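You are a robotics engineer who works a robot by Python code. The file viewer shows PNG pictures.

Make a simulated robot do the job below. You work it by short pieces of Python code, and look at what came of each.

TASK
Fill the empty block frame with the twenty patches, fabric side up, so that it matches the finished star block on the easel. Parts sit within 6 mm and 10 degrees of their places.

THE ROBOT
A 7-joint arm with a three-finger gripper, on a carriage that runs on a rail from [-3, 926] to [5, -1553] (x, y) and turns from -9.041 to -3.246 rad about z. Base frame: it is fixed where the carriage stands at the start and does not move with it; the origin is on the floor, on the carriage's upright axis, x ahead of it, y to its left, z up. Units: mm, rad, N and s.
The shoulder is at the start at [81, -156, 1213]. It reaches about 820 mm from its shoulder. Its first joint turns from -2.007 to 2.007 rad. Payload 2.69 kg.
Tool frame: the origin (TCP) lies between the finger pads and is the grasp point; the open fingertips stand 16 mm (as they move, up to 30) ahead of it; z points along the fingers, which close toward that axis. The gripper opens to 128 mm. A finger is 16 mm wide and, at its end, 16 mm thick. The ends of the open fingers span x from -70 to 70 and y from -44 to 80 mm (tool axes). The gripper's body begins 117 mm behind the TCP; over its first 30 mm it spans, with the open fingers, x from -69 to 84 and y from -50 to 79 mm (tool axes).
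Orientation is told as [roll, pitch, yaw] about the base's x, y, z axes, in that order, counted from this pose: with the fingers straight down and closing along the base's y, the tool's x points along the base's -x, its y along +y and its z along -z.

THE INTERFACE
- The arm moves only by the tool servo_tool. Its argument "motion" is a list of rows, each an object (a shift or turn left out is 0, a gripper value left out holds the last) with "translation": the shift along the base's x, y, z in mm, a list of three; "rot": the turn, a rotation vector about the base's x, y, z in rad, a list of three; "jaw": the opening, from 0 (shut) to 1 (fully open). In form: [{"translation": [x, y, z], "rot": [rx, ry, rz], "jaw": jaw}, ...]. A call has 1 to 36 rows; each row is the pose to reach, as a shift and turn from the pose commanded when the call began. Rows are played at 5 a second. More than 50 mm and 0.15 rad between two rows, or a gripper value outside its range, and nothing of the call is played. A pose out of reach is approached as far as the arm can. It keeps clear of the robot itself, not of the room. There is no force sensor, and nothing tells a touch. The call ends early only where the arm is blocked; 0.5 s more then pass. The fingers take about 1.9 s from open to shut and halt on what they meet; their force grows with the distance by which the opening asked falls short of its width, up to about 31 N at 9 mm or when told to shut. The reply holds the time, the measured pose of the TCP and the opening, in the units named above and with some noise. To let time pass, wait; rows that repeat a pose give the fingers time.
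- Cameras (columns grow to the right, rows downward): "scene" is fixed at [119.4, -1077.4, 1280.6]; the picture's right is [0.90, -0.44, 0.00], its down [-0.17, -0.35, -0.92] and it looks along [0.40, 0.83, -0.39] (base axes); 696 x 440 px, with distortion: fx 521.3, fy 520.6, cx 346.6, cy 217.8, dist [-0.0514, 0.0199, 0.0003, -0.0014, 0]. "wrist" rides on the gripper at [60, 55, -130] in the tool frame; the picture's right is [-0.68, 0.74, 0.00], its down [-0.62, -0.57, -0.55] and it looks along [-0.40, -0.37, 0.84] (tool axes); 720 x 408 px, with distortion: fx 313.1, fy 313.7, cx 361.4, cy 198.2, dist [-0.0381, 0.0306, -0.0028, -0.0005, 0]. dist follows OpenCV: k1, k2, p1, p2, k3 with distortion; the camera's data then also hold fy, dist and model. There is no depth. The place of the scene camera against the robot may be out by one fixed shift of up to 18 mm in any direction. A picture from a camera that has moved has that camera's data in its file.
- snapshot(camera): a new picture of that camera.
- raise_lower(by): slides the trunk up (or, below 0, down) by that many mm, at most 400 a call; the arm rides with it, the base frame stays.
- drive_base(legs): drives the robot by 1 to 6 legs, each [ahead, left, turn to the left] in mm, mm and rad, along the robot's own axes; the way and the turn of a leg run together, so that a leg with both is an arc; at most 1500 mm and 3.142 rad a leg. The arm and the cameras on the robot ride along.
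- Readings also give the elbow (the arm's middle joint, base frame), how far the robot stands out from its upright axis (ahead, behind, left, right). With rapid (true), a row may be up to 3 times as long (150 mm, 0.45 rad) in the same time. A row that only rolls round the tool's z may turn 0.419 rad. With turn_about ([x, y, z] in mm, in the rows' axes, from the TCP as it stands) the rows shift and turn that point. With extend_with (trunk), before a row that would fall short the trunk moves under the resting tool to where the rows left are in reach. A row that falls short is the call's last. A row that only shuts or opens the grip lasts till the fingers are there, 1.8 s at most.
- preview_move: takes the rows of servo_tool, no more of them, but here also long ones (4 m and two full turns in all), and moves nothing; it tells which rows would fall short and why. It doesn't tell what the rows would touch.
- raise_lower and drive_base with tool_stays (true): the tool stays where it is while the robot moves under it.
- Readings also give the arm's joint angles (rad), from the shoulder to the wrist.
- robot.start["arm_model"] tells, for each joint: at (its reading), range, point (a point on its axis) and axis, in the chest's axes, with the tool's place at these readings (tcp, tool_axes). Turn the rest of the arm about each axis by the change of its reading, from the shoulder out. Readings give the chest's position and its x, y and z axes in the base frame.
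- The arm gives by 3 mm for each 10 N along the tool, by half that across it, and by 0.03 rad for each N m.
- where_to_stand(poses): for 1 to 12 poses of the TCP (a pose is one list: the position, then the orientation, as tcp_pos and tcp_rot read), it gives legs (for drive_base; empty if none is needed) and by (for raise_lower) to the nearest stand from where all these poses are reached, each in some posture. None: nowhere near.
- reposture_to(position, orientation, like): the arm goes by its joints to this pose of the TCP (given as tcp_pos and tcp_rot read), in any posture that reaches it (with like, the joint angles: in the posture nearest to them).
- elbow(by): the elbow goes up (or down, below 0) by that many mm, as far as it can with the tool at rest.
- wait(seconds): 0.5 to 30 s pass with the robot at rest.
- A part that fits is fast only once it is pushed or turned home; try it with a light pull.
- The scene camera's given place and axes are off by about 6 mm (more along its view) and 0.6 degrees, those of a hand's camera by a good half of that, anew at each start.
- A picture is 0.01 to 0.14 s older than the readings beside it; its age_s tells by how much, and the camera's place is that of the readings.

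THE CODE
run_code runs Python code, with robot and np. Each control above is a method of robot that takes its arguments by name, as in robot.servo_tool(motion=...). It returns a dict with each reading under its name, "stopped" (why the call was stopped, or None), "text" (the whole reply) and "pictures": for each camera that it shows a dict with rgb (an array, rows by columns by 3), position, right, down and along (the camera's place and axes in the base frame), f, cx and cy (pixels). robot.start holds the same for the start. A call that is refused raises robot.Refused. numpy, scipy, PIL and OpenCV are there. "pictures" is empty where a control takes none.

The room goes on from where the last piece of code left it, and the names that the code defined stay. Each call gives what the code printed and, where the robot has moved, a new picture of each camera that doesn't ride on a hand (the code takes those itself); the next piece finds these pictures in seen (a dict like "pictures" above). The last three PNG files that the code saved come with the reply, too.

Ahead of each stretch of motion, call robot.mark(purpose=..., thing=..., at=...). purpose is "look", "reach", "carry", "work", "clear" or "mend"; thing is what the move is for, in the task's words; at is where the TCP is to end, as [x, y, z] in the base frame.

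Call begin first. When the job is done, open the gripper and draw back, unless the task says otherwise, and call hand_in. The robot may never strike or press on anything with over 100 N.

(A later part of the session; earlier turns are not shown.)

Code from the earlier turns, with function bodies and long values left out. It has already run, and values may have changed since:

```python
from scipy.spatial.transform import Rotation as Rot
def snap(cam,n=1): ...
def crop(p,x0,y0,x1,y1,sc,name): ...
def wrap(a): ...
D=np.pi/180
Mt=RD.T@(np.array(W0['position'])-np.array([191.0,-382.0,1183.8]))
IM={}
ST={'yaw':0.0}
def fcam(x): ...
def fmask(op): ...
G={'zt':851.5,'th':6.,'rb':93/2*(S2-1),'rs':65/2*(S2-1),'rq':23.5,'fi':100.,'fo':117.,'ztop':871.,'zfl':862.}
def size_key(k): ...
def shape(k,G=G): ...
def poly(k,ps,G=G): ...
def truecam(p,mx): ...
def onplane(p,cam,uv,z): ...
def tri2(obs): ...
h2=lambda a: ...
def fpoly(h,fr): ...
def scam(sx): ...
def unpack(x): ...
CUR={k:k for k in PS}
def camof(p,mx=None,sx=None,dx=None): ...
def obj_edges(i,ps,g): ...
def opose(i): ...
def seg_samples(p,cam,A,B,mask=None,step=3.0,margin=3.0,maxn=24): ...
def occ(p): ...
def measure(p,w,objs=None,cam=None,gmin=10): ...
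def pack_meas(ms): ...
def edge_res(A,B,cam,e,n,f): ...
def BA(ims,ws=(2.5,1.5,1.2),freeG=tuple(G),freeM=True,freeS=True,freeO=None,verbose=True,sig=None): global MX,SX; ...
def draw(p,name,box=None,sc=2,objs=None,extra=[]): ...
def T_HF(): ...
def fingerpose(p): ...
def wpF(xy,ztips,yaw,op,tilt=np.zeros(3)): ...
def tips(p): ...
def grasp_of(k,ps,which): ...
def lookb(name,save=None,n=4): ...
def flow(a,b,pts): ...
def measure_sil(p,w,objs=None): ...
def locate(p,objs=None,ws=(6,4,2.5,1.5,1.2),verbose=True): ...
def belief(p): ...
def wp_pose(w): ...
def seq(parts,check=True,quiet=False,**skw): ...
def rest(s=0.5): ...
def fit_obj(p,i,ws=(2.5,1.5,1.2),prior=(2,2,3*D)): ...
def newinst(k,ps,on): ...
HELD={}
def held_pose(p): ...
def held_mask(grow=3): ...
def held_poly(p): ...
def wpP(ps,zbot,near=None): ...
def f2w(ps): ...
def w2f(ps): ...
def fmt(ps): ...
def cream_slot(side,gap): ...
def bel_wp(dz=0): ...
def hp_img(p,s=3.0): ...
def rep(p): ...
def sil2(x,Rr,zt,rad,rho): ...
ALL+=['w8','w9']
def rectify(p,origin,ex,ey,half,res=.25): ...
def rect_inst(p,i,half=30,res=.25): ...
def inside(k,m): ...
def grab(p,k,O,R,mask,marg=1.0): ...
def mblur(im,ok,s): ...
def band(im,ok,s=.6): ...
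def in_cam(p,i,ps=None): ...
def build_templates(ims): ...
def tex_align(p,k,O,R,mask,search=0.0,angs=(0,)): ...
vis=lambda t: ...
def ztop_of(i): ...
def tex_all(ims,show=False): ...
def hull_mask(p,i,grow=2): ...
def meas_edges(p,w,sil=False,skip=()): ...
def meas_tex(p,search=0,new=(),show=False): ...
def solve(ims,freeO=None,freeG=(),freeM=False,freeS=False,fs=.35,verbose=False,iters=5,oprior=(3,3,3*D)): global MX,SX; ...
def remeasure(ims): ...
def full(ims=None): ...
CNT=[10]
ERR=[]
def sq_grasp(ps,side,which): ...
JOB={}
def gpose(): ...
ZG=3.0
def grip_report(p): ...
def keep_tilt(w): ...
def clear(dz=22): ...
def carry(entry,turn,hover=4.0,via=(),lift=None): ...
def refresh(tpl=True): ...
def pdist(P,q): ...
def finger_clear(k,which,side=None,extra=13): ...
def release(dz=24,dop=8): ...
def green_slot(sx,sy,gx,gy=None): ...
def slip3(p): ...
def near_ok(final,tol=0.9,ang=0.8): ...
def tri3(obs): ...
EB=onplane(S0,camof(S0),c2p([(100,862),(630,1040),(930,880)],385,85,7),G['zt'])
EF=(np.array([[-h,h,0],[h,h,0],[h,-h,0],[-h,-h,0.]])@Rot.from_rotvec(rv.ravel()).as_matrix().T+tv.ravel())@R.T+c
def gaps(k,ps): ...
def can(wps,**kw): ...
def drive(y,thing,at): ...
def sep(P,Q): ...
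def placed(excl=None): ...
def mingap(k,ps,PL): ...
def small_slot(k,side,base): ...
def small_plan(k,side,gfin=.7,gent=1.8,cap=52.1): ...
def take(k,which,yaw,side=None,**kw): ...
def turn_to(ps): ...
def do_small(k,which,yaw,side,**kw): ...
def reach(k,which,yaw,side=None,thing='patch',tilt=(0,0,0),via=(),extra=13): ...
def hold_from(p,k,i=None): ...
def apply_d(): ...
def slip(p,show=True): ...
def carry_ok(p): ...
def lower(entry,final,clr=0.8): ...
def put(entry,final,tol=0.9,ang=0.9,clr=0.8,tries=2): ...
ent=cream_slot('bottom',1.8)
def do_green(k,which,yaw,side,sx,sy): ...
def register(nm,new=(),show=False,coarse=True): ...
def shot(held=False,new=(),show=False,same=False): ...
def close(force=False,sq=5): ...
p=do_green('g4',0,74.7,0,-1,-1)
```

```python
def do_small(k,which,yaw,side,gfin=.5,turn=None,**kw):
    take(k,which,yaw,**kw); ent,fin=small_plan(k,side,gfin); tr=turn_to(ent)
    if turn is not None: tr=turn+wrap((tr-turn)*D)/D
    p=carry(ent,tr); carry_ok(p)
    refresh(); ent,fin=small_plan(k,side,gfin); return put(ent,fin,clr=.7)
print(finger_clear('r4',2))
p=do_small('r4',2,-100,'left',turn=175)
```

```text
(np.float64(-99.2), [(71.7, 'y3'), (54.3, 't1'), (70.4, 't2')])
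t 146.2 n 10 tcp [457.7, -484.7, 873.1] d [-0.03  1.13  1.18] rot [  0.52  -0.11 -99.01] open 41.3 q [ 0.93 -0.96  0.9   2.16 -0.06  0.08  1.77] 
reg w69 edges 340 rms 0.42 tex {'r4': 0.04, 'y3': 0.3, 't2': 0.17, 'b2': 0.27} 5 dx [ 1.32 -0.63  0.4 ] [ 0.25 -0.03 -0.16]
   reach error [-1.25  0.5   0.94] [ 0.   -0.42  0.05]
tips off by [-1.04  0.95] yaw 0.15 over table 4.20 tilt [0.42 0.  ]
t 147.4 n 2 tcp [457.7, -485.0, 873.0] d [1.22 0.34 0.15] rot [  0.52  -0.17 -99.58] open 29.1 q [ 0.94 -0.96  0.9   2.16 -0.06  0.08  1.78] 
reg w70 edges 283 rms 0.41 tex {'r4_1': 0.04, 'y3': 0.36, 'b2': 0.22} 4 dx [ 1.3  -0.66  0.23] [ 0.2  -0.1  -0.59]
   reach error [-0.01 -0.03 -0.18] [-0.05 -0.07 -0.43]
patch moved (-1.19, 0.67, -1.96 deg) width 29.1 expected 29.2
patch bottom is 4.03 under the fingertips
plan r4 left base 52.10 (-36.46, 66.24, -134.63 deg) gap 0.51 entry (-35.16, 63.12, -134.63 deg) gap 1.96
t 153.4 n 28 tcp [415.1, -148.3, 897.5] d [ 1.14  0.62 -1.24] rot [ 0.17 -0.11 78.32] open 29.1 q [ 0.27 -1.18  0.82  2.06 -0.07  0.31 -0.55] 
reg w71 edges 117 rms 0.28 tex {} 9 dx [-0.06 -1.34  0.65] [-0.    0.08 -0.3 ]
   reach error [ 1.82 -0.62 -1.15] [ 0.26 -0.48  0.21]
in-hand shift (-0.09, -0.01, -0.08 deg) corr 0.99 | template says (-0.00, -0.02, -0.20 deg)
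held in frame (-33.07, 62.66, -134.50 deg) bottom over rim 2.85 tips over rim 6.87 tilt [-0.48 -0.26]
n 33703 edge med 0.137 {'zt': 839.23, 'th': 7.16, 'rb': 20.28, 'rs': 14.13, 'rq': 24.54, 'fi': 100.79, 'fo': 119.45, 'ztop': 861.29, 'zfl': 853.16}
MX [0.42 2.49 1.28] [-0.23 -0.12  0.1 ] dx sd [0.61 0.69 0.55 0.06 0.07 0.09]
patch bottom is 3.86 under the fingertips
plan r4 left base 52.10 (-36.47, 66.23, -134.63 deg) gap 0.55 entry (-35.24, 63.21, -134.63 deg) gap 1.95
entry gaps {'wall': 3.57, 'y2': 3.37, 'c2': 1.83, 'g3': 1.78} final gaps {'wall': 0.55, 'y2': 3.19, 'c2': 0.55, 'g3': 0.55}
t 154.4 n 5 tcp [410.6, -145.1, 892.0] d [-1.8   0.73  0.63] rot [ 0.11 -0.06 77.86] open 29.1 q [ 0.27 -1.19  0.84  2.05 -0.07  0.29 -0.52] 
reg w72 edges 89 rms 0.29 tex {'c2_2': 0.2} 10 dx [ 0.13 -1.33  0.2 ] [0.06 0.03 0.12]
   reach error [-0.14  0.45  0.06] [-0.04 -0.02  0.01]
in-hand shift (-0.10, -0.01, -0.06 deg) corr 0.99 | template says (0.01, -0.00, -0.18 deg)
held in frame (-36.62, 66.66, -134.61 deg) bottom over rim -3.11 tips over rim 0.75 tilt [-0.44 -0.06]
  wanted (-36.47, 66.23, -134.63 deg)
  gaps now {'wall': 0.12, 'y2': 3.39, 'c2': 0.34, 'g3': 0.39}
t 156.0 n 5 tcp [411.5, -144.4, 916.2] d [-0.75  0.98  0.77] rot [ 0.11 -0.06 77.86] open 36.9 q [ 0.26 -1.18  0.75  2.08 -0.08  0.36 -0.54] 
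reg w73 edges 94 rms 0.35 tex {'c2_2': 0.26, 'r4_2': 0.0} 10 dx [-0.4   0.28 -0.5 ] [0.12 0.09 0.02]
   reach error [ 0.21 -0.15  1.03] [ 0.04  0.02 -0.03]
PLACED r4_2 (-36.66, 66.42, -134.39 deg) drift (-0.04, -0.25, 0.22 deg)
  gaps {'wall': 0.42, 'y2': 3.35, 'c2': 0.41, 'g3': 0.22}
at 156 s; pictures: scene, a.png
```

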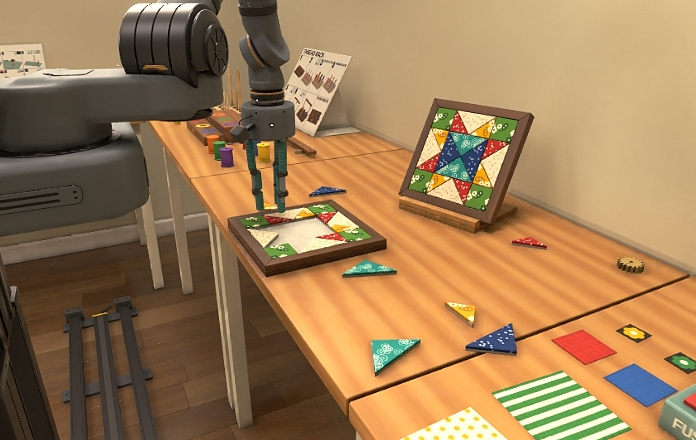

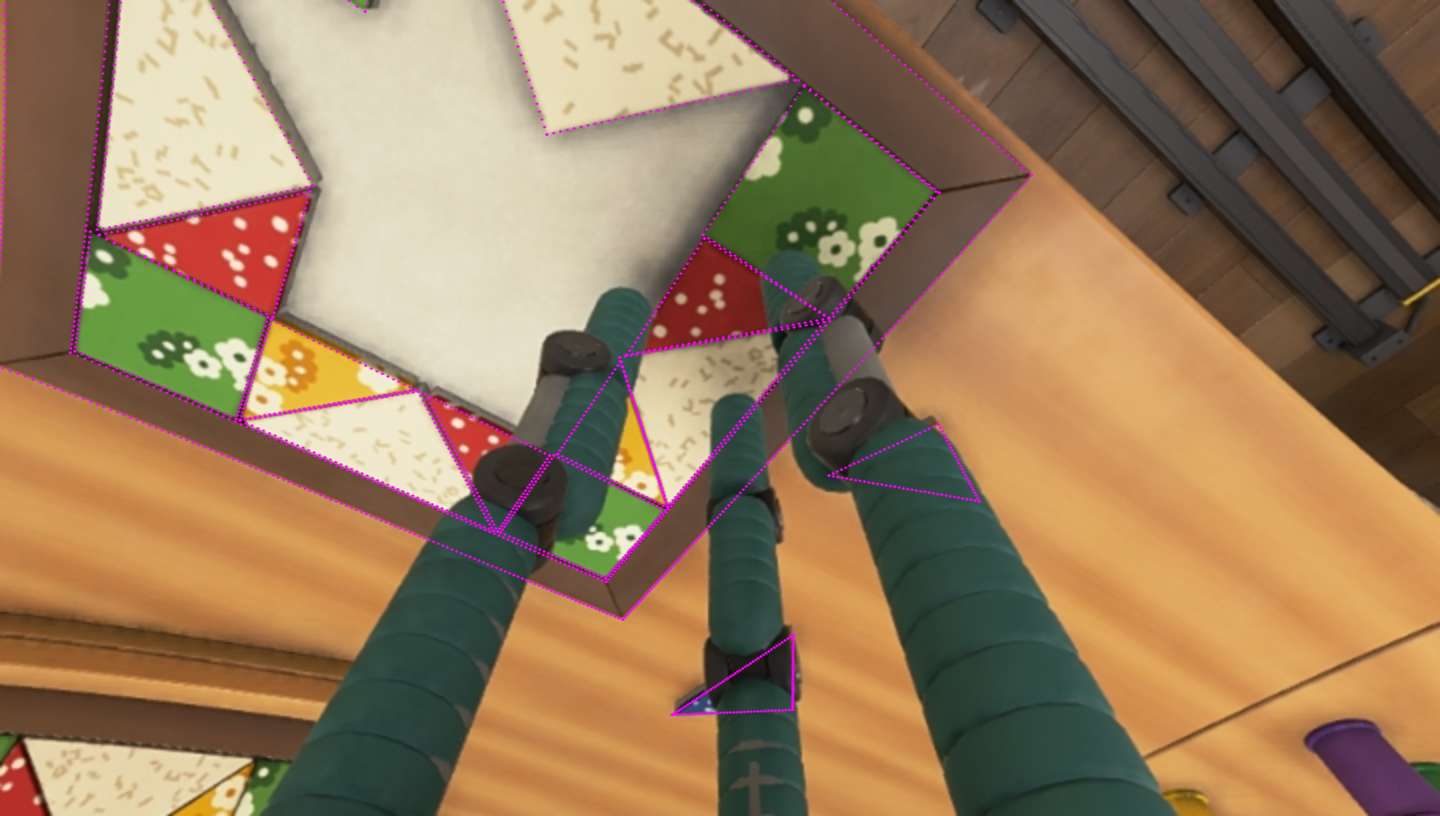

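```python
print(finger_clear('y4',1))
p=do_small('y4',1,52,'right')
```

```text
(np.float64(172.4), [(22.7, 'F'), (62.1, 'F'), (69.5, 'F')])
Traceback (most recent call last):
  File "code59", line 3, in <module>
    p=do_small('y4',1,52,'right')
  File "code58", line 3, in do_small
    take(k,which,yaw,**kw); ent,fin=small_plan(k,side,gfin); tr=turn_to(ent)
    ~~~~^^^^^^^^^^^^^^^^^^
  File "code49", line 4, in take
    reach(k,which,yaw,side=side,thing=NAME[k[0]],**kw); p=close()
    ~~~~~^^^^^^^^^^^^^^^^^^^^^^^^^^^^^^^^^^^^^^^^^^^^^
  File "code50", line 4, in reach
    xy,yw,wd=gpose(); assert abs(yw-yaw*D)<12*D,(yw/D,yaw)
                             ^^^^^^^^^^^^^^^^^^
AssertionError: (np.float64(172.35865699577917), 52)
at 156 s; pictures: none, as the robot has not moved
```

```python
print(finger_clear('y4',2))
p=do_small('y4',2,52,'right')
```

```text
(np.float64(52.4), [(69.5, 'F'), (22.7, 'F'), (62.1, 'F')])
t 157.7 n 8 tcp [427.8, -31.6, 871.1] d [-2.01  1.17 -0.77] rot [ 0.46  0.06 52.37] open 42.4 q [-0.01 -0.99  1.    1.69 -0.11  0.52 -0.06] 
reg w74 edges 165 rms 0.38 tex {'c2_2': 0.45, 'y4': 0.06} 8 dx [ 0.49  0.01 -1.51] [ 0.   -0.01  0.01]
   reach error [-0.58 -0.03 -0.83] [0.27 0.18 0.14]
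tips off by [-0.62  0.27] yaw 0.24 over table 2.43 tilt [-0.18  0.27]
t 158.9 n 2 tcp [428.0, -31.5, 870.9] d [-1.24  1.3  -0.14] rot [ 0.57  0.06 52.37] open 28.5 q [-0.01 -0.99  1.    1.69 -0.11  0.52 -0.06] 
reg w75 edges 118 rms 0.37 tex {'c2_2': 0.47, 'y4_1': 0.04} 8 dx [ 0.73 -0.09 -1.67] [ 0.05 -0.03  0.02]
   reach error [ 0.23 -0.1  -0.16] [ 0.05 -0.01  0.  ]
patch moved (-0.15, -0.05, 0.59 deg) width 28.5 expected 29.2
patch bottom is 2.31 under the fingertips
plan y4 right base 52.10 (-36.70, -66.23, 135.06 deg) gap 0.44 entry (-35.10, -62.95, 135.06 deg) gap 2.00
t 161.8 n 14 tcp [412.9, -274.1, 896.8] d [-1.44  1.09 -0.15] rot [  0.06   0.23 -14.44] open 29.5 q [ 0.49 -1.14  0.75  2.33  0.06  0.07  0.82] 
reg w76 edges 130 rms 0.26 tex {} 8 dx [ 0.95  0.28 -0.34] [-0.01 -0.03  0.01]
   reach error [-1.5  -0.92 -0.51] [-0.25  0.27  0.04]
in-hand shift (-0.04, 0.01, 0.14 deg) corr 1.00 | template says (0.03, 0.02, 0.14 deg)
held in frame (-36.71, -64.00, 135.23 deg) bottom over rim 3.48 tips over rim 5.73 tilt [0.27 0.25]
n 34707 edge med 0.137 {'zt': 839.25, 'th': 7.15, 'rb': 20.28, 'rs': 14.13, 'rq': 24.54, 'fi': 100.8, 'fo': 119.45, 'ztop': 861.31, 'zfl': 853.19}
MX [0.46 2.49 1.3 ] [-0.24 -0.13  0.1 ] dx sd [0.6  0.69 0.58 0.06 0.07 0.09]
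patch bottom is 2.44 under the fingertips
plan y4 right base 52.10 (-36.67, -66.23, 135.06 deg) gap 0.45 entry (-35.07, -62.96, 135.06 deg) gap 1.99
entry gaps {'wall': 3.71, 'r2': 3.41, 'c1': 1.73, 'g4': 2.07} final gaps {'wall': 0.45, 'r2': 4.95, 'c1': 0.58, 'g4': 0.47}
t 163.0 n 5 tcp [414.2, -276.6, 891.6] d [1.34 1.67 0.22] rot [  0.06   0.29 -14.5 ] open 29.5 q [ 0.5  -1.16  0.77  2.32  0.08  0.06  0.8 ] 
reg w77 edges 126 rms 0.24 tex {} 8 dx [-0.6  -0.25 -0.88] [ 0.01 -0.14  0.03]
   reach error [0.66 0.3  0.31] [0.01 0.03 0.17]
in-hand shift (-0.05, 0.01, 0.16 deg) corr 1.00 | template says (0.03, 0.01, 0.13 deg)
held in frame (-35.99, -65.91, 135.25 deg) bottom over rim -1.43 tips over rim 0.95 tilt [0.31 0.25]
  wanted (-36.67, -66.23, 135.06 deg)
  gaps now {'wall': 0.72, 'r2': 4.21, 'c1': 0.43, 'g4': 1.12}
t 164.6 n 5 tcp [414.0, -276.7, 915.9] d [0.48 1.26 0.21] rot [  0.06   0.4  -14.73] open 37.1 q [ 0.47 -1.11  0.68  2.36  0.01  0.13  0.83] 
reg w78 edges 179 rms 0.31 tex {'y4_2': 0.0} 11 dx [-0.35  0.04  1.36] [0.01 0.01 0.02]
   reach error [0.02 0.13 0.27] [ 0.02 -0.07 -0.27]
PLACED y4_2 (-36.21, -65.62, 134.83 deg) drift (-0.23, 0.29, -0.42 deg)
  gaps {'wall': 1.11, 'r2': 4.31, 'c1': 0.55, 'g4': 0.79}
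at 165 s; pictures: scene, a.png
```

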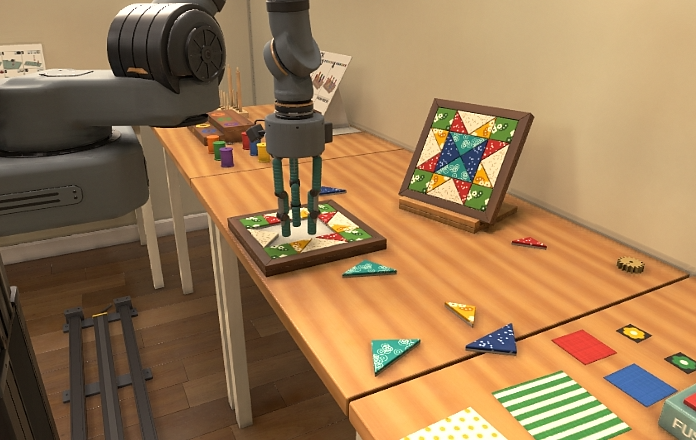

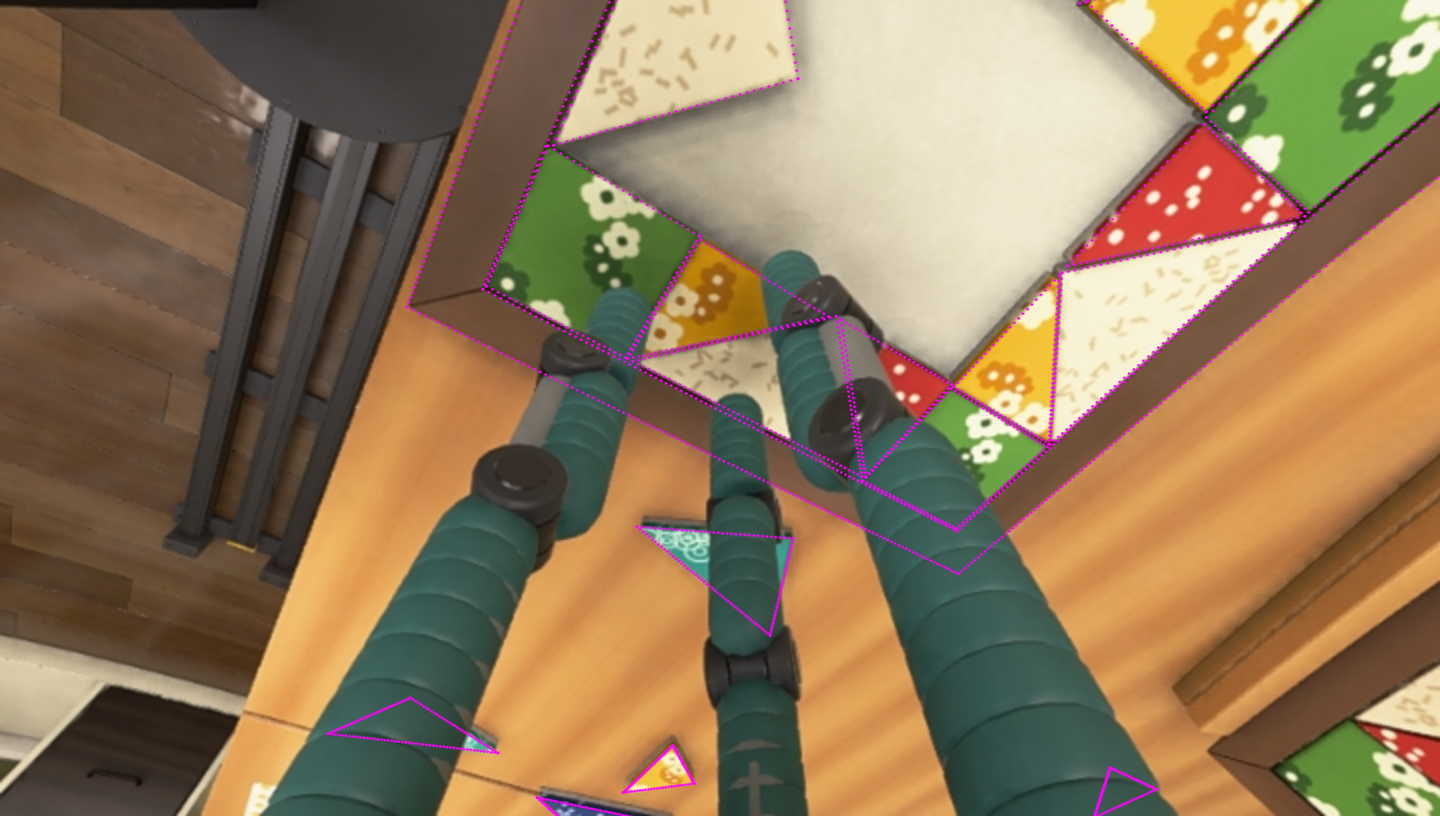

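```python
ps=opose('r3'); V=poly('r3',ps); print(fmt(ps),V)
an=ps[2]-45*D; nrm=np.array([np.cos(an),np.sin(an)]); tng=np.array([-nrm[1],nrm[0]])
TH=31*D; tv=-TH*np.r_[tng,0]; ywR=an+30*D; opR=14
leg=ps[:2]+nrm*G['rs']; lat=(V.mean(0)-leg)@tng; print('leg ends',(V-leg)@tng,'centroid',lat)
c0=leg+tng*(lat-2.5)+nrm*25.2; zc=G['zt']+9.4
wR=wpF(c0,zc,ywR,opR,tv); wH=wpF(c0,zc+28,ywR,opR,tv); wV=wpF((690,-440),G['ztop']+30,ywR-8*D,opR,tv*.6); wE=wpF(c0-nrm*148,zc,ywR,opR,tv)
print(wR,wp_pose(wR)[1][:,2]); print(can([wV,wH,wR,wE]))
# clearance of fingers and body from the easel's right edge and base corner along the way
def segd(P,a,b): t=np.clip((P-a)@(b-a)/((b-a)@(b-a)),0,1); return np.linalg.norm(a+t*(b-a)-P)
for nm,w in (('via',wV),('hover',wH),('rake',wR)):
    h,R=wp_pose(w); print(nm,[(z,round(min(segd(h+R[:,2]*z,EF[2],EF[1]),segd(h+R[:,2]*z,EB[1]+[0,0,15],EB[2]+[0,0,15])))) for z in (28,-20,-70,-117,-150,-200)],'cam',h+R@Mt)
```

```text
(830.64, -434.36, 42.52 deg) [[ 845.36 -420.85]
 [ 797.17 -418.77]
 [ 843.27 -469.05]]
leg ends [ 14.13  14.13 -34.11] centroid -1.9507676036912527
(array([ 856.06, -440.92,  873.24]), np.float64(0.4792532299896316), array([-0.02, -0.54, -0.  ])) [ 0.51 -0.02 -0.86]
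every row is in reach
via [(28, 127), (-20, 155), (-70, 193), (-117, 233), (-150, 257), (-200, 293)] cam [ 569.84 -406.63 1017.18]
hover [(28, 108), (-20, 96), (-70, 102), (-117, 121), (-150, 141), (-200, 175)] cam [ 722.21 -416.68  971.86]
rake [(28, 113), (-20, 96), (-70, 95), (-117, 111), (-150, 129), (-200, 162)] cam [ 722.21 -416.68  943.86]
at 165 s; pictures: scene
```

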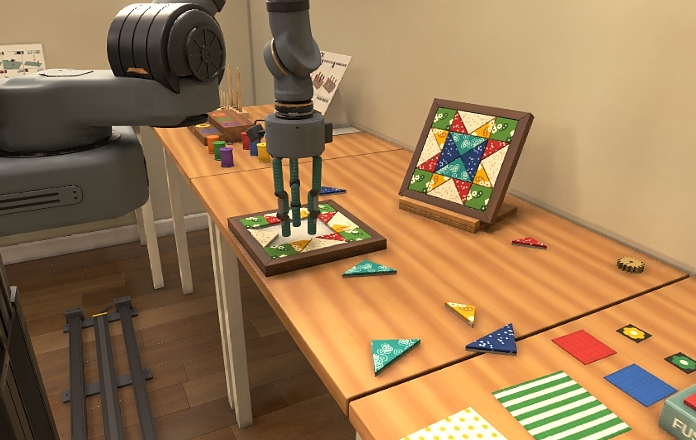

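```python
JOB.clear(); JOB['thing']='red patch'
robot.mark(purpose='reach',thing='red patch',at=[float(v) for v in wR[0]])
seq([('move',[wV,wH,wpF(c0,zc+9,ywR,opR,tv)],dict(rnd=20,op=opR)),('move',[wpF(c0,zc+1.5,ywR,opR,tv)]),('hold',2)])
p=shot(); t,y,tl=tips(p); print(t[:2]-c0,t[2]-zc,tl); draw(p,'a.png'); crop(snap('scene',4),430,130,620,280,7,'b.png')
```

```text
t 168.0 n 16 tcp [855.1, -438.9, 874.4] d [-0.96  2.02 -0.34] rot [-16.56 -26.13  31.57] open 14.2 q [ 0.31 -0.27  1.47  0.68 -0.14  0.52 -0.65] 
reg w79 edges 87 rms 0.39 tex {} 1 dx [-0.19 -0.7   0.48] [ 0.06  0.05 -0.01]
   reach error [ 0.13  0.12 -0.06] [-0.07  0.28  0.04]
[0.02 0.1 ] 1.3548202784728574 [ 0.51 -0.02]
at 168 s; pictures: scene, a.png, b.png
```

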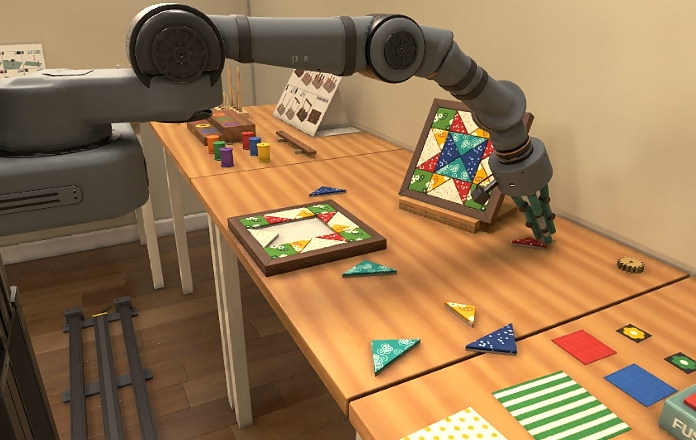

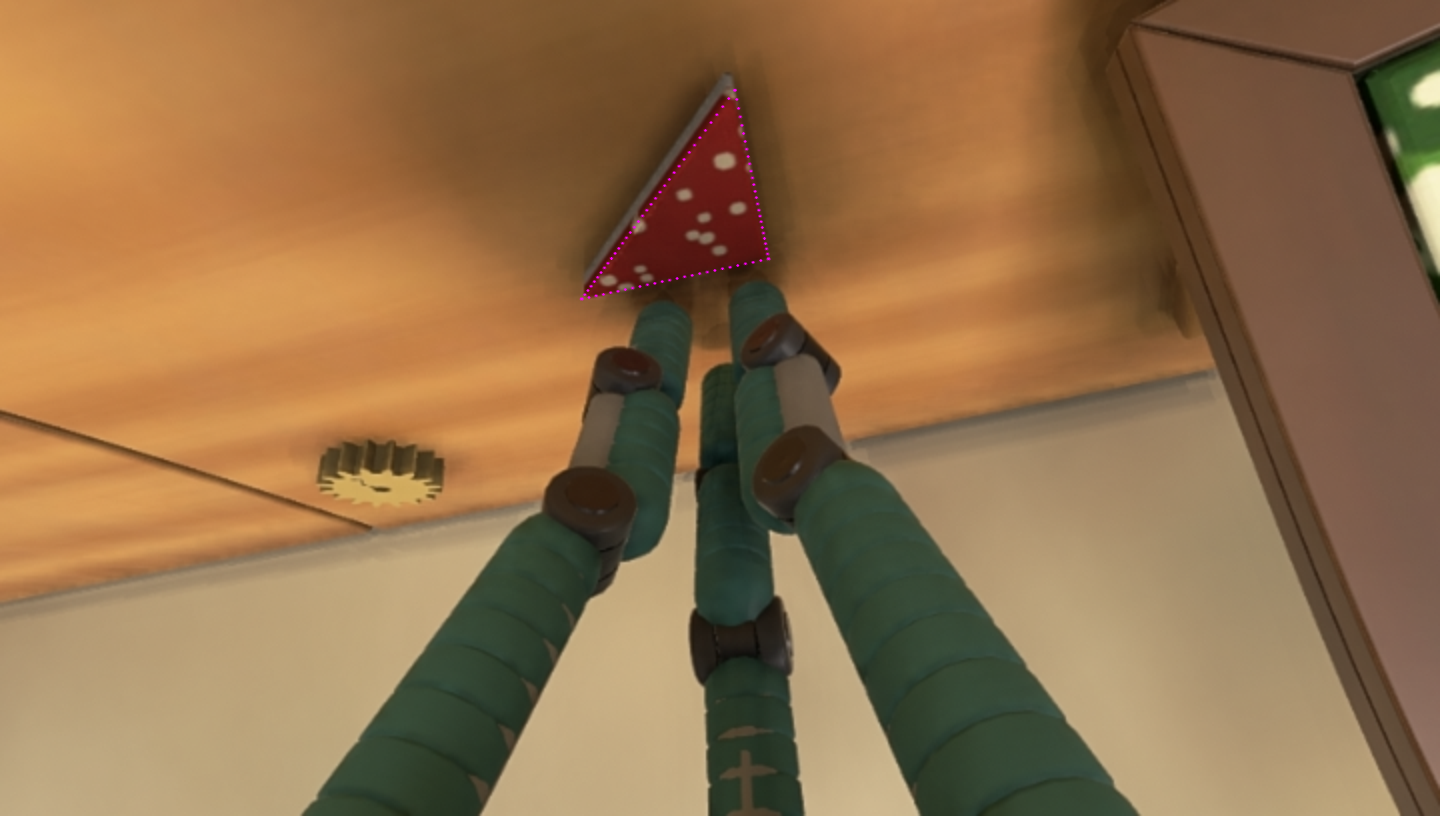

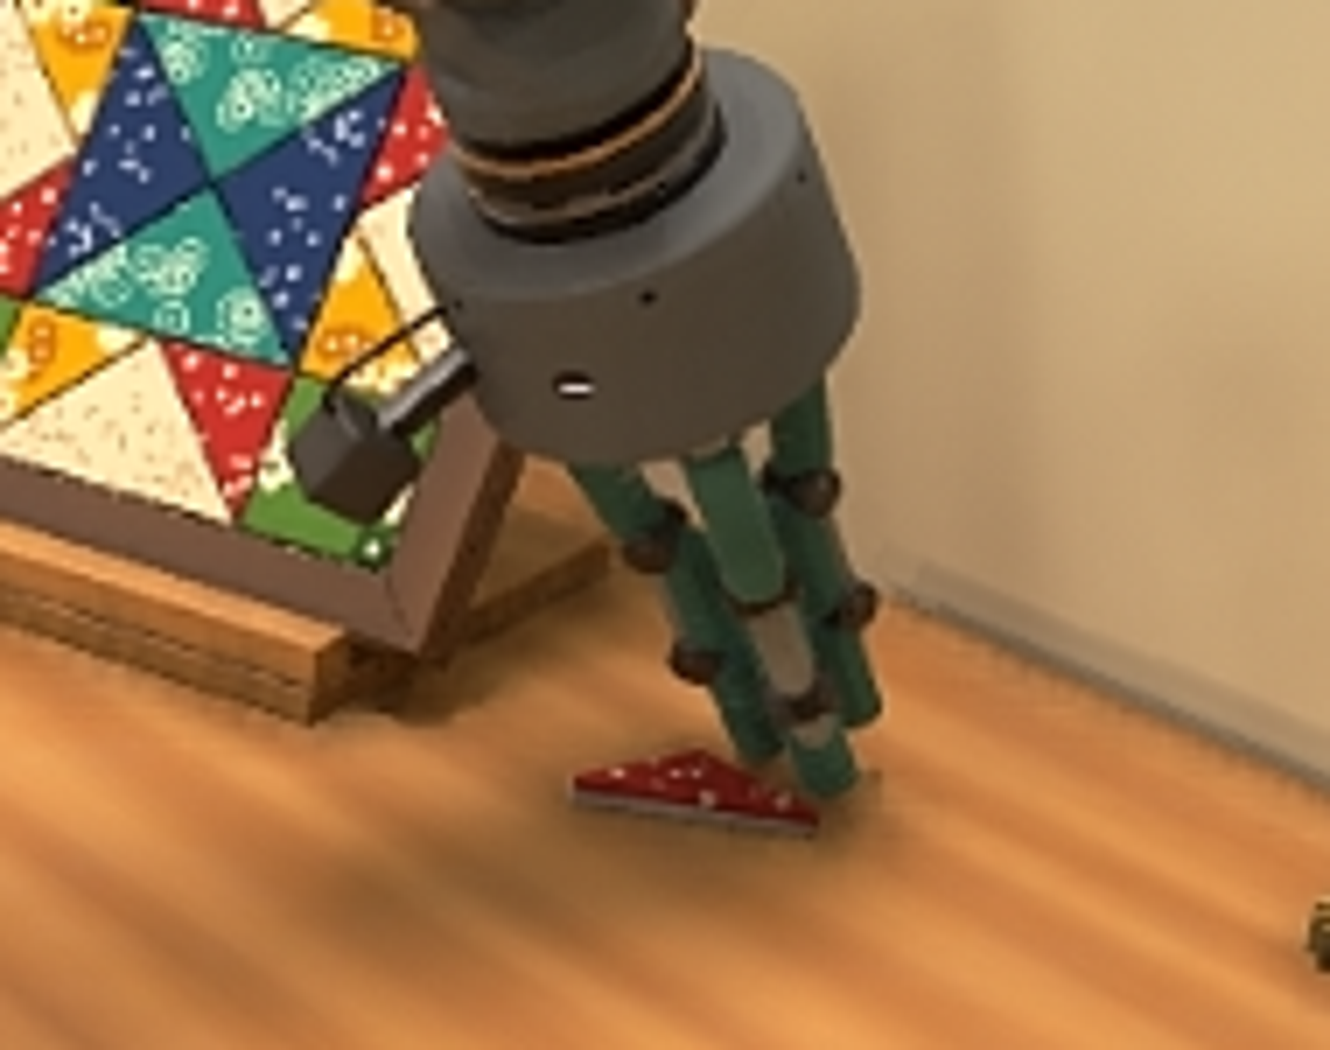

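```python
robot.mark(purpose='work',thing='red patch',at=[float(v) for v in wE[0]])
seq([('move',[wpF(c0-nrm*5,zc,ywR,opR,tv)]),('move',[wE],dict(vmax=18)),('hold',1)])
i=newinst('r3',opose('r3')-np.r_[nrm*140,0],'t'); p=shot(new=[i]); print(fmt(opose(i)),tips(p)[0][2]-zc); draw(p,'a.png')
```

```text
t 170.4 n 11 tcp [707.4, -433.6, 875.7] d [-0.8   0.91  2.46] rot [-16.62 -26.53  31.63] open 13.7 q [ 1.18 -1.36  1.24  1.27 -0.88  0.18  0.46] 
reg w80 edges 79 rms 0.37 tex {'r3_1': 0.05} 1 dx [-0.02  0.    0.38] [ 0.03  0.07 -0.  ]
   reach error [-0.76 -0.86  1.89] [ 0.33 -0.14  0.13]
(692.06, -428.54, 42.53 deg) 1.9551837458986938
at 170 s; pictures: scene, a.png
```

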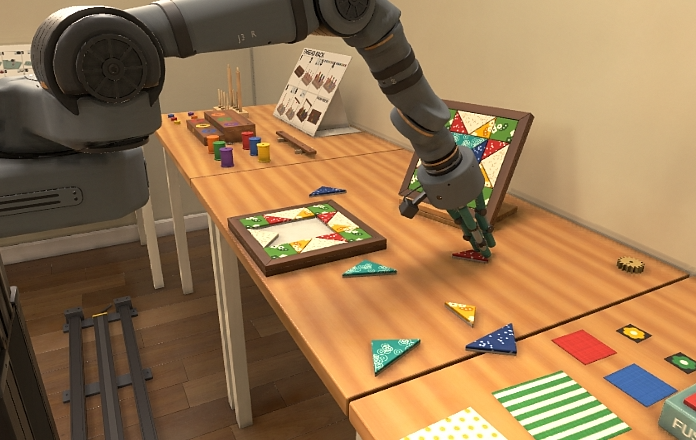

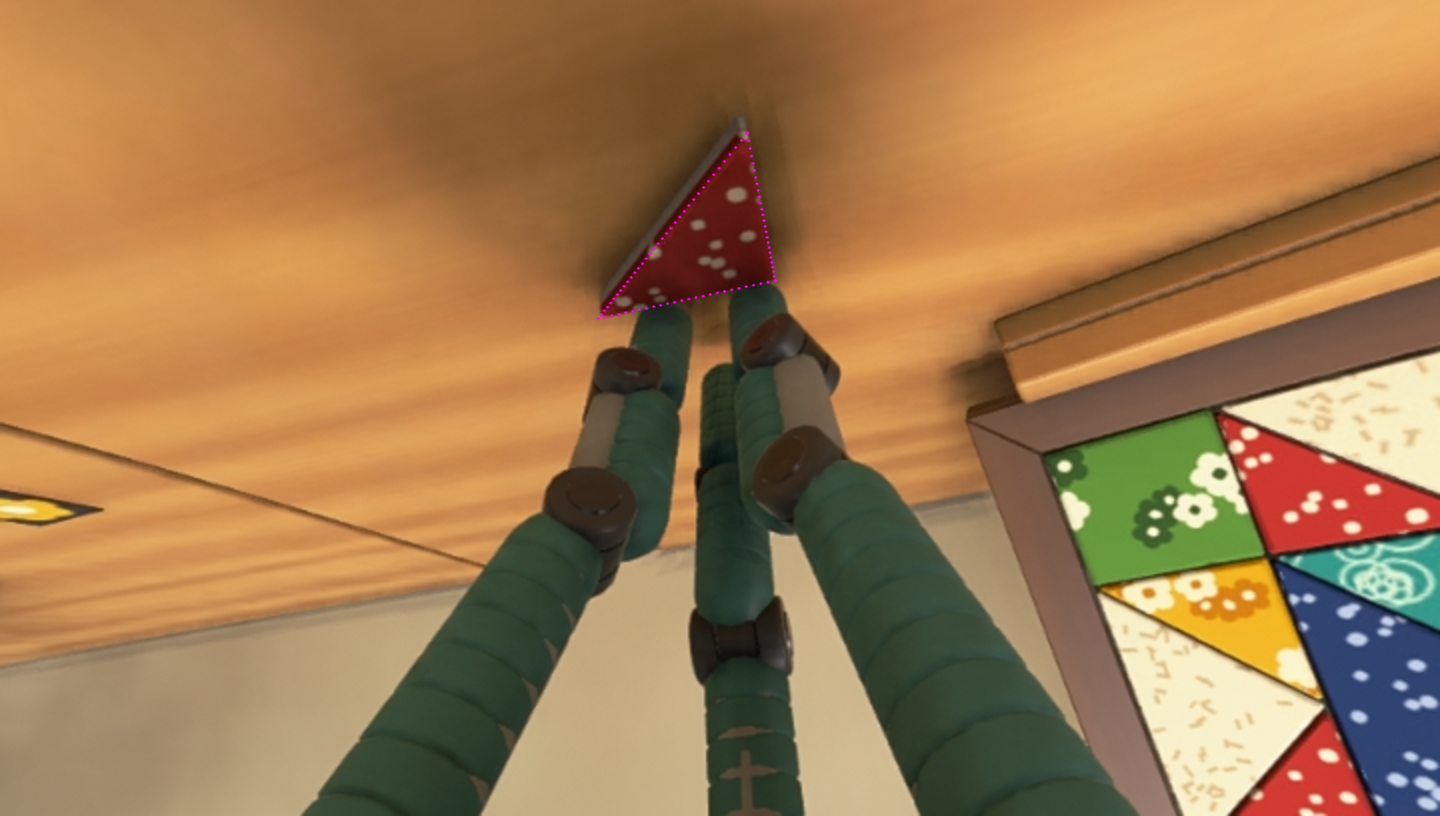

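```python
def reach(k,which,yaw,side=None,thing='patch',tilt=(0,0,0),via=(),extra=13,pre=()):
    JOB.clear(); tv=np.array(tilt,float)*D; JOB.update(k=k,which=which,side=side,yaw=yaw*D,thing=thing,tilt=tv)
    xy,yw,wd=gpose(); assert abs(yw-yaw*D)<12*D,(yw/D,yaw)
    end=wpF(xy,G['zt']+ZG+.25,yw,wd,tv); robot.mark(purpose='reach',thing=thing,at=[float(v) for v in end[0]])
    wps=list(via)+[wpF(xy,G['ztop']+22,yw,wd,tv),wpF(xy,G['zt']+ZG+8,yw,wd,tv)]
    seq(list(pre)+[('move',wps,dict(rnd=14,op=wd+extra)),('move',[end]),('hold',2)])
    p=shot(new=[CUR[k]]); grip_report(p); return p
print([finger_clear('r3',w)[0] for w in range(3)])
b=bel_wp(22); b=(b[0]+np.r_[nrm*3,0],b[1],b[2])
take('r3',1,12.5,pre=[('move',[b])]); ent,fin=small_plan('r3','bottom',.35)
p=carry(ent,turn_to(ent)); carry_ok(p); refresh(); ent,fin=small_plan('r3','bottom',.35); draw(p,'a.png',extra=[held_poly(p)])
```

```text
[np.float64(132.5), np.float64(12.5), np.float64(-107.5)]
t 172.8 n 10 tcp [693.8, -428.5, 869.9] d [ 0.78  0.99 -2.01] rot [-0.23  0.23 12.43] open 42.2 q [ 0.25 -0.2   1.25  1.04 -0.27  0.99 -0.52] 
reg w81 edges 89 rms 0.26 tex {'r3_1': 0.04} 1 dx [-0.2  -0.21  0.16] [-0.03 -0.01 -0.  ]
   reach error [ 1.02  0.92 -2.62] [-0.37 -0.04 -0.13]
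tips off by [ 2.   -0.45] yaw 0.02 over table 0.63 tilt [ 0.04 -0.37]
t 174.1 n 4 tcp [690.9, -426.3, 872.6] d [-1.13  1.81  0.74] rot [-0.34  0.11 12.55] open 29.1 q [ 0.25 -0.21  1.23  1.07 -0.27  0.98 -0.52] 
reg w82 edges 64 rms 0.25 tex {'r3_2': 0.03} 1 dx [ 0.21  0.02 -0.41] [-0.   -0.02  0.01]
   reach error [0.78 0.34 0.5 ] [-0.09 -0.13  0.13]
patch moved (0.95, 0.30, -0.00 deg) width 29.1 expected 29.2
patch bottom is 3.70 under the fingertips
plan r3 bottom base 51.11 (-65.24, -35.97, -44.64 deg) gap 0.35 entry (-61.73, -34.44, -44.64 deg) gap 1.83
t 177.7 n 17 tcp [384.5, -246.0, 898.6] d [-2.43  0.96  0.17] rot [ -0.46   0.57 -73.68] open 29.1 q [ 0.38 -1.15  0.71  2.42  0.82  0.02  1.23] 
reg w83 edges 271 rms 0.24 tex {'y4_2': 0.19} 9 dx [-0.63 -0.07 -0.15] [ 0.03  0.2  -0.01]
   reach error [-3.06 -0.02 -0.01] [0.47 0.25 0.04]
in-hand shift (-0.03, 0.03, 0.04 deg) corr 1.00 | template says (-0.00, -0.01, 0.03 deg)
held in frame (-64.90, -34.16, -44.56 deg) bottom over rim 4.00 tips over rim 7.69 tilt [ 0.25 -0.47]
n 35855 edge med 0.139 {'zt': 839.47, 'th': 7.16, 'rb': 20.28, 'rs': 14.13, 'rq': 24.55, 'fi': 100.81, 'fo': 119.46, 'ztop': 861.52, 'zfl': 853.41}
MX [0.45 2.46 1.06] [-0.24 -0.13  0.1 ] dx sd [0.59 0.67 0.59 0.05 0.07 0.08]
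patch bottom is 3.69 under the fingertips
plan r3 bottom base 51.08 (-65.21, -35.97, -44.61 deg) gap 0.35 entry (-61.71, -34.47, -44.61 deg) gap 1.82
at 178 s; pictures: scene, a.png
```

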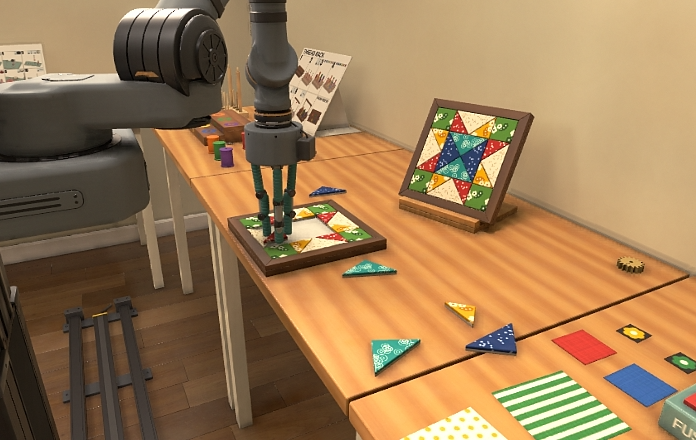

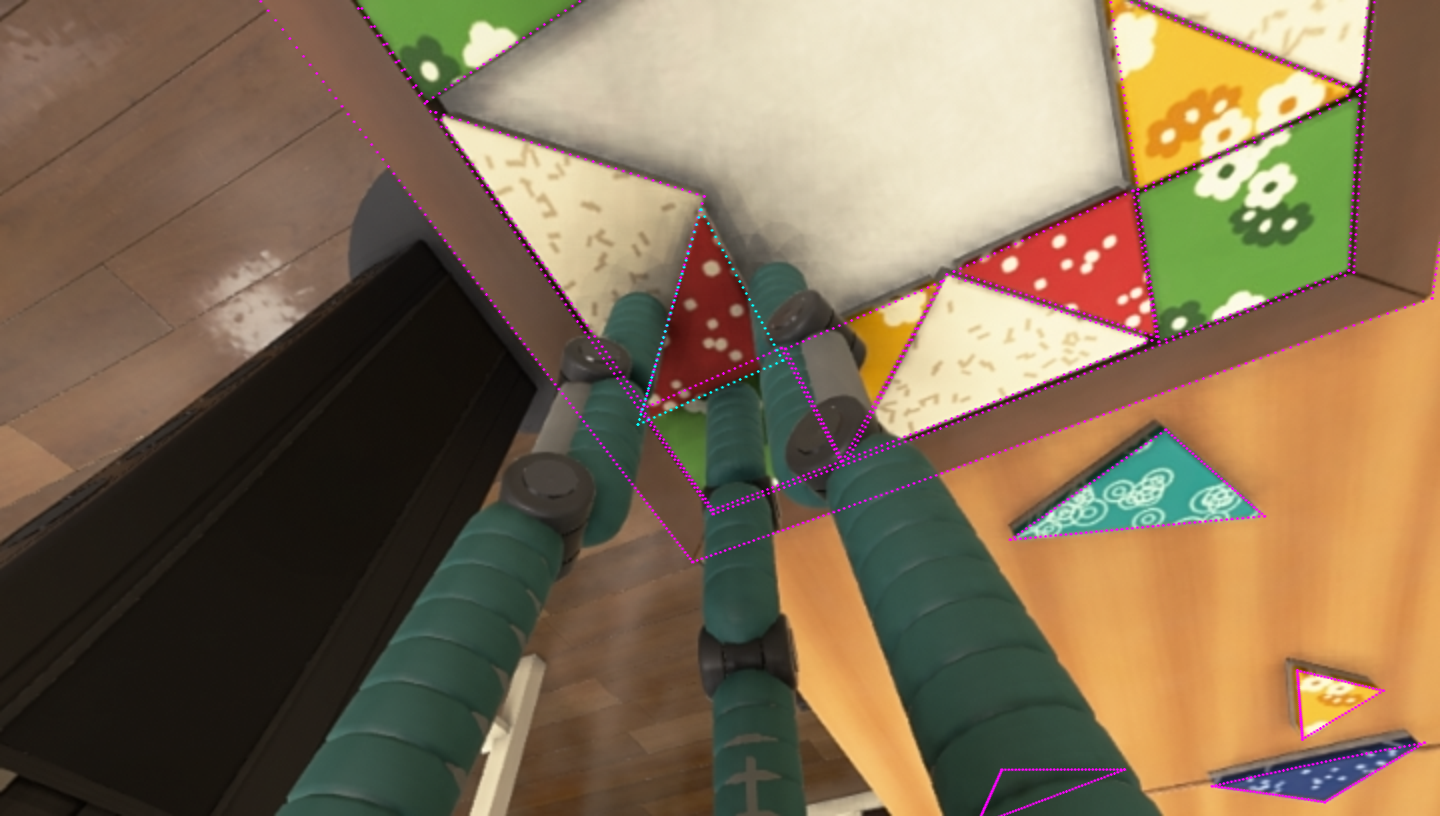

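```python
p=put(ent,fin,clr=.7)
print([finger_clear('y3',w) for w in range(3)])
```

```text
entry gaps {'wall': 5.08, 'c4': 1.81, 'g4': 1.85, 'y4': 2.93} final gaps {'wall': 1.58, 'c4': 0.35, 'g4': 0.35, 'y4': 1.62}
t 178.7 n 5 tcp [386.1, -248.2, 891.2] d [ 2.46  0.62 -0.2 ] rot [  0.     0.29 -73.57] open 29.1 q [ 0.43 -1.21  0.74  2.39  0.83  0.01  1.24] 
reg w84 edges 269 rms 0.27 tex {'g4_2': 0.57} 9 dx [-0.84  0.29  0.18] [0.04 0.01 0.05]
   reach error [ 1.31  0.46 -0.24] [-0.18 -0.55  0.09]
in-hand shift (-0.03, 0.03, 0.03 deg) corr 1.00 | template says (-0.00, -0.01, 0.04 deg)
held in frame (-63.64, -35.66, -44.53 deg) bottom over rim -3.22 tips over rim 0.47 tilt [-0.3  -0.29]
  wanted (-65.21, -35.97, -44.61 deg)
  gaps now {'wall': 3.18, 'c4': 1.31, 'g4': 0.61, 'y4': 1.77}
t 179.4 n 3 tcp [383.9, -248.2, 891.8] d [0.55 0.52 0.39] rot [ -0.06   0.34 -73.68] open 29.1 q [ 0.44 -1.23  0.74  2.39  0.83  0.01  1.24] 
reg w85 edges 273 rms 0.30 tex {'g3_2': 0.16, 'g4_2': 0.54} 9 dx [-0.28 -0.55  0.05] [-0.02  0.15  0.03]
   reach error [-0.74 -0.93 -0.18] [-0.01  0.07  0.  ]
in-hand shift (-0.03, 0.02, 0.03 deg) corr 1.00 | template says (-0.00, -0.01, 0.04 deg)
held in frame (-66.03, -36.91, -44.62 deg) bottom over rim -3.16 tips over rim 0.53 tilt [-0.23 -0.28]
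  wanted (-65.21, -35.97, -44.61 deg)
  gaps now {'wall': 0.76, 'c4': 0.43, 'g4': -0.33, 'y4': 1.62}
Traceback (most recent call last):
  File "code65", line 1, in <module>
    p=put(ent,fin,clr=.7)
  File "code53", line 10, in put
    draw(p,'a.png',extra=[held_poly(p)]); raise RuntimeError('not released')
                                          ^^^^^^^^^^^^^^^^^^^^^^^^^^^^^^^^^^
RuntimeError: not released
at 179 s; pictures: scene, a.png
```

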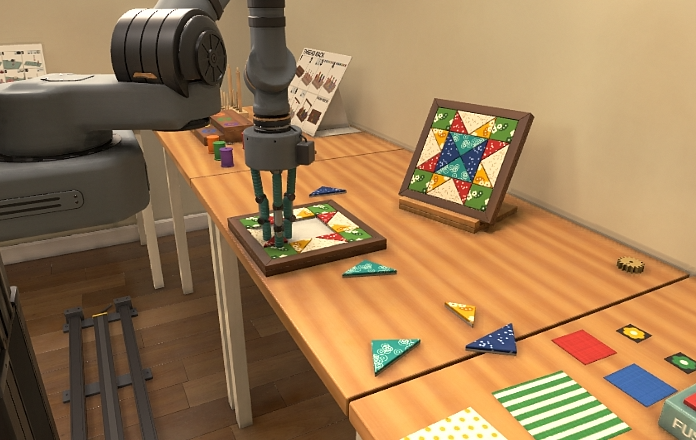

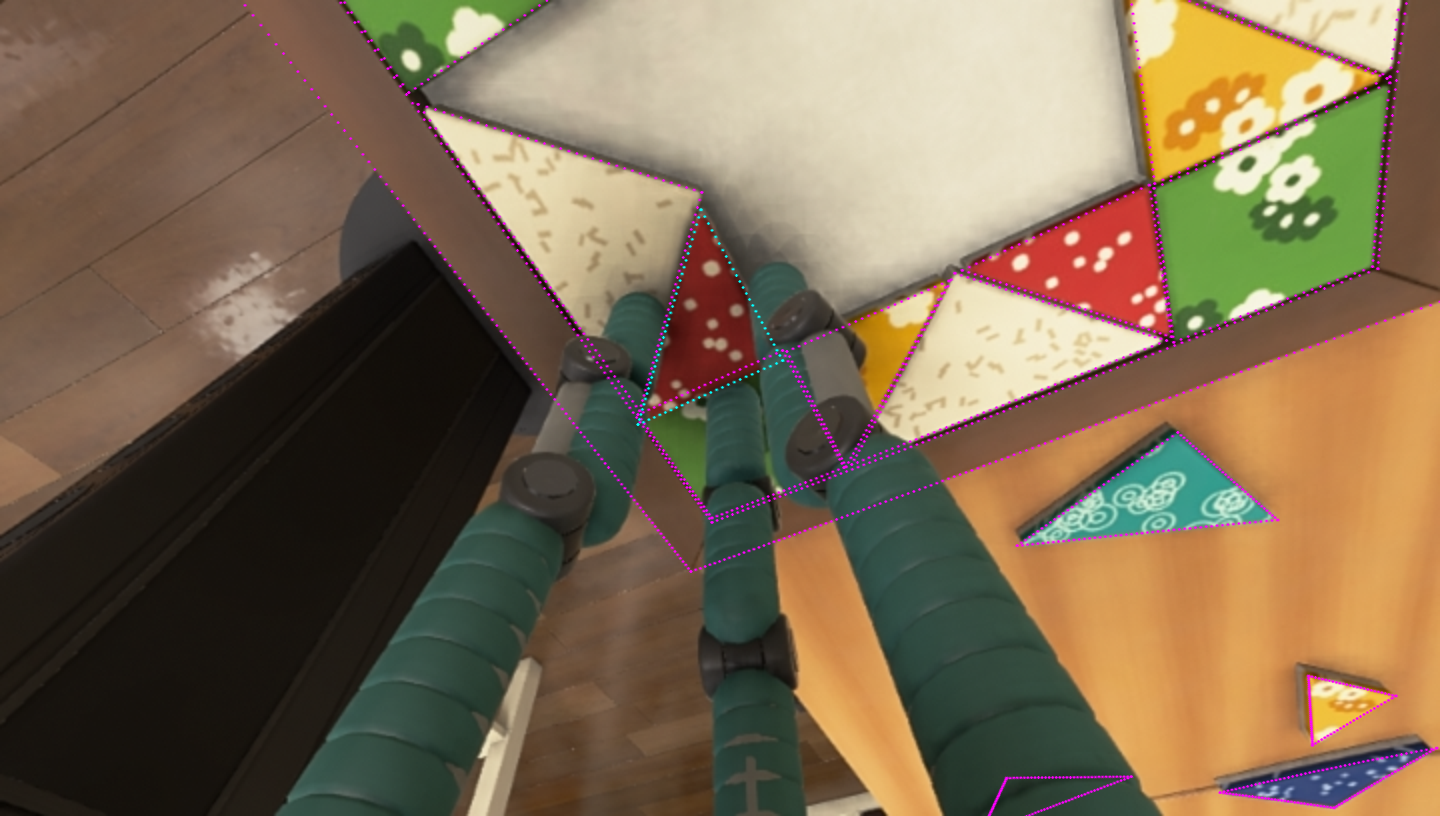

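```python
def release(dz=24,dop=8,moved=()):
    k=HELD['k']; b=bel_wp(dz); robot.mark(purpose='clear',thing=JOB['thing'],at=[float(v) for v in b[0]])
    seq([('jaw',ST['r']['opening']+dop),('hold',1),('move',[b],dict(minrows=2)),('hold',1)])
    old={j:w2f(opose(CUR[j])) for j in moved}; nw=[newinst(j,opose(CUR[j]),'f') for j in moved]
    i=newinst(k,f2w(JOB['at']),'f'); p=shot(new=[i]+nw); ps=w2f(opose(i)); print('PLACED',i,fmt(ps),'drift',fmt(ps-JOB['at']))
    for j in moved: print('  ',j,'moved',fmt(w2f(opose(CUR[j]))-old[j]))
    return p
ALL.remove('w85'); ALL.remove('w84'); belief(IM['w85'])
p=release(moved=['g4']); print(gaps('r3',w2f(opose(CUR['r3'])))); draw(p,'a.png')
print([finger_clear('y3',w) for w in range(3)])
```

```text
t 181.0 n 5 tcp [385.1, -248.6, 916.4] d [2.5  1.05 1.17] rot [ -0.11   0.34 -73.68] open 37.6 q [ 0.27 -1.    0.63  2.51  0.81  0.01  1.22] 
reg w86 edges 295 rms 0.26 tex {'r3_3': 0.0, 'g4_3': 0.0} 9 dx [-0.21  0.23 -0.32] [0.08 0.06 0.06]
   reach error [ 1.8   0.63 -0.09] [0.03 0.07 0.04]
PLACED r3_3 (-65.59, -36.22, -43.90 deg) drift (0.43, 0.69, 0.72 deg)
   g4 moved (-0.24, -0.98, -0.24 deg)
{'wall': 1.38, 'c4': 0.14, 'g4': 0.56, 'y4': 1.66}
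[(np.float64(91.7), [(57.5, 'b2'), (27.9, 'b2'), (78.0, 'b2')]), (np.float64(-28.3), [(78.0, 'b2'), (57.5, 'b2'), (27.9, 'b2')]), (np.float64(-148.3), [(27.9, 'b2'), (78.0, 'b2'), (57.5, 'b2')])]
at 181 s; pictures: scene, a.png
```

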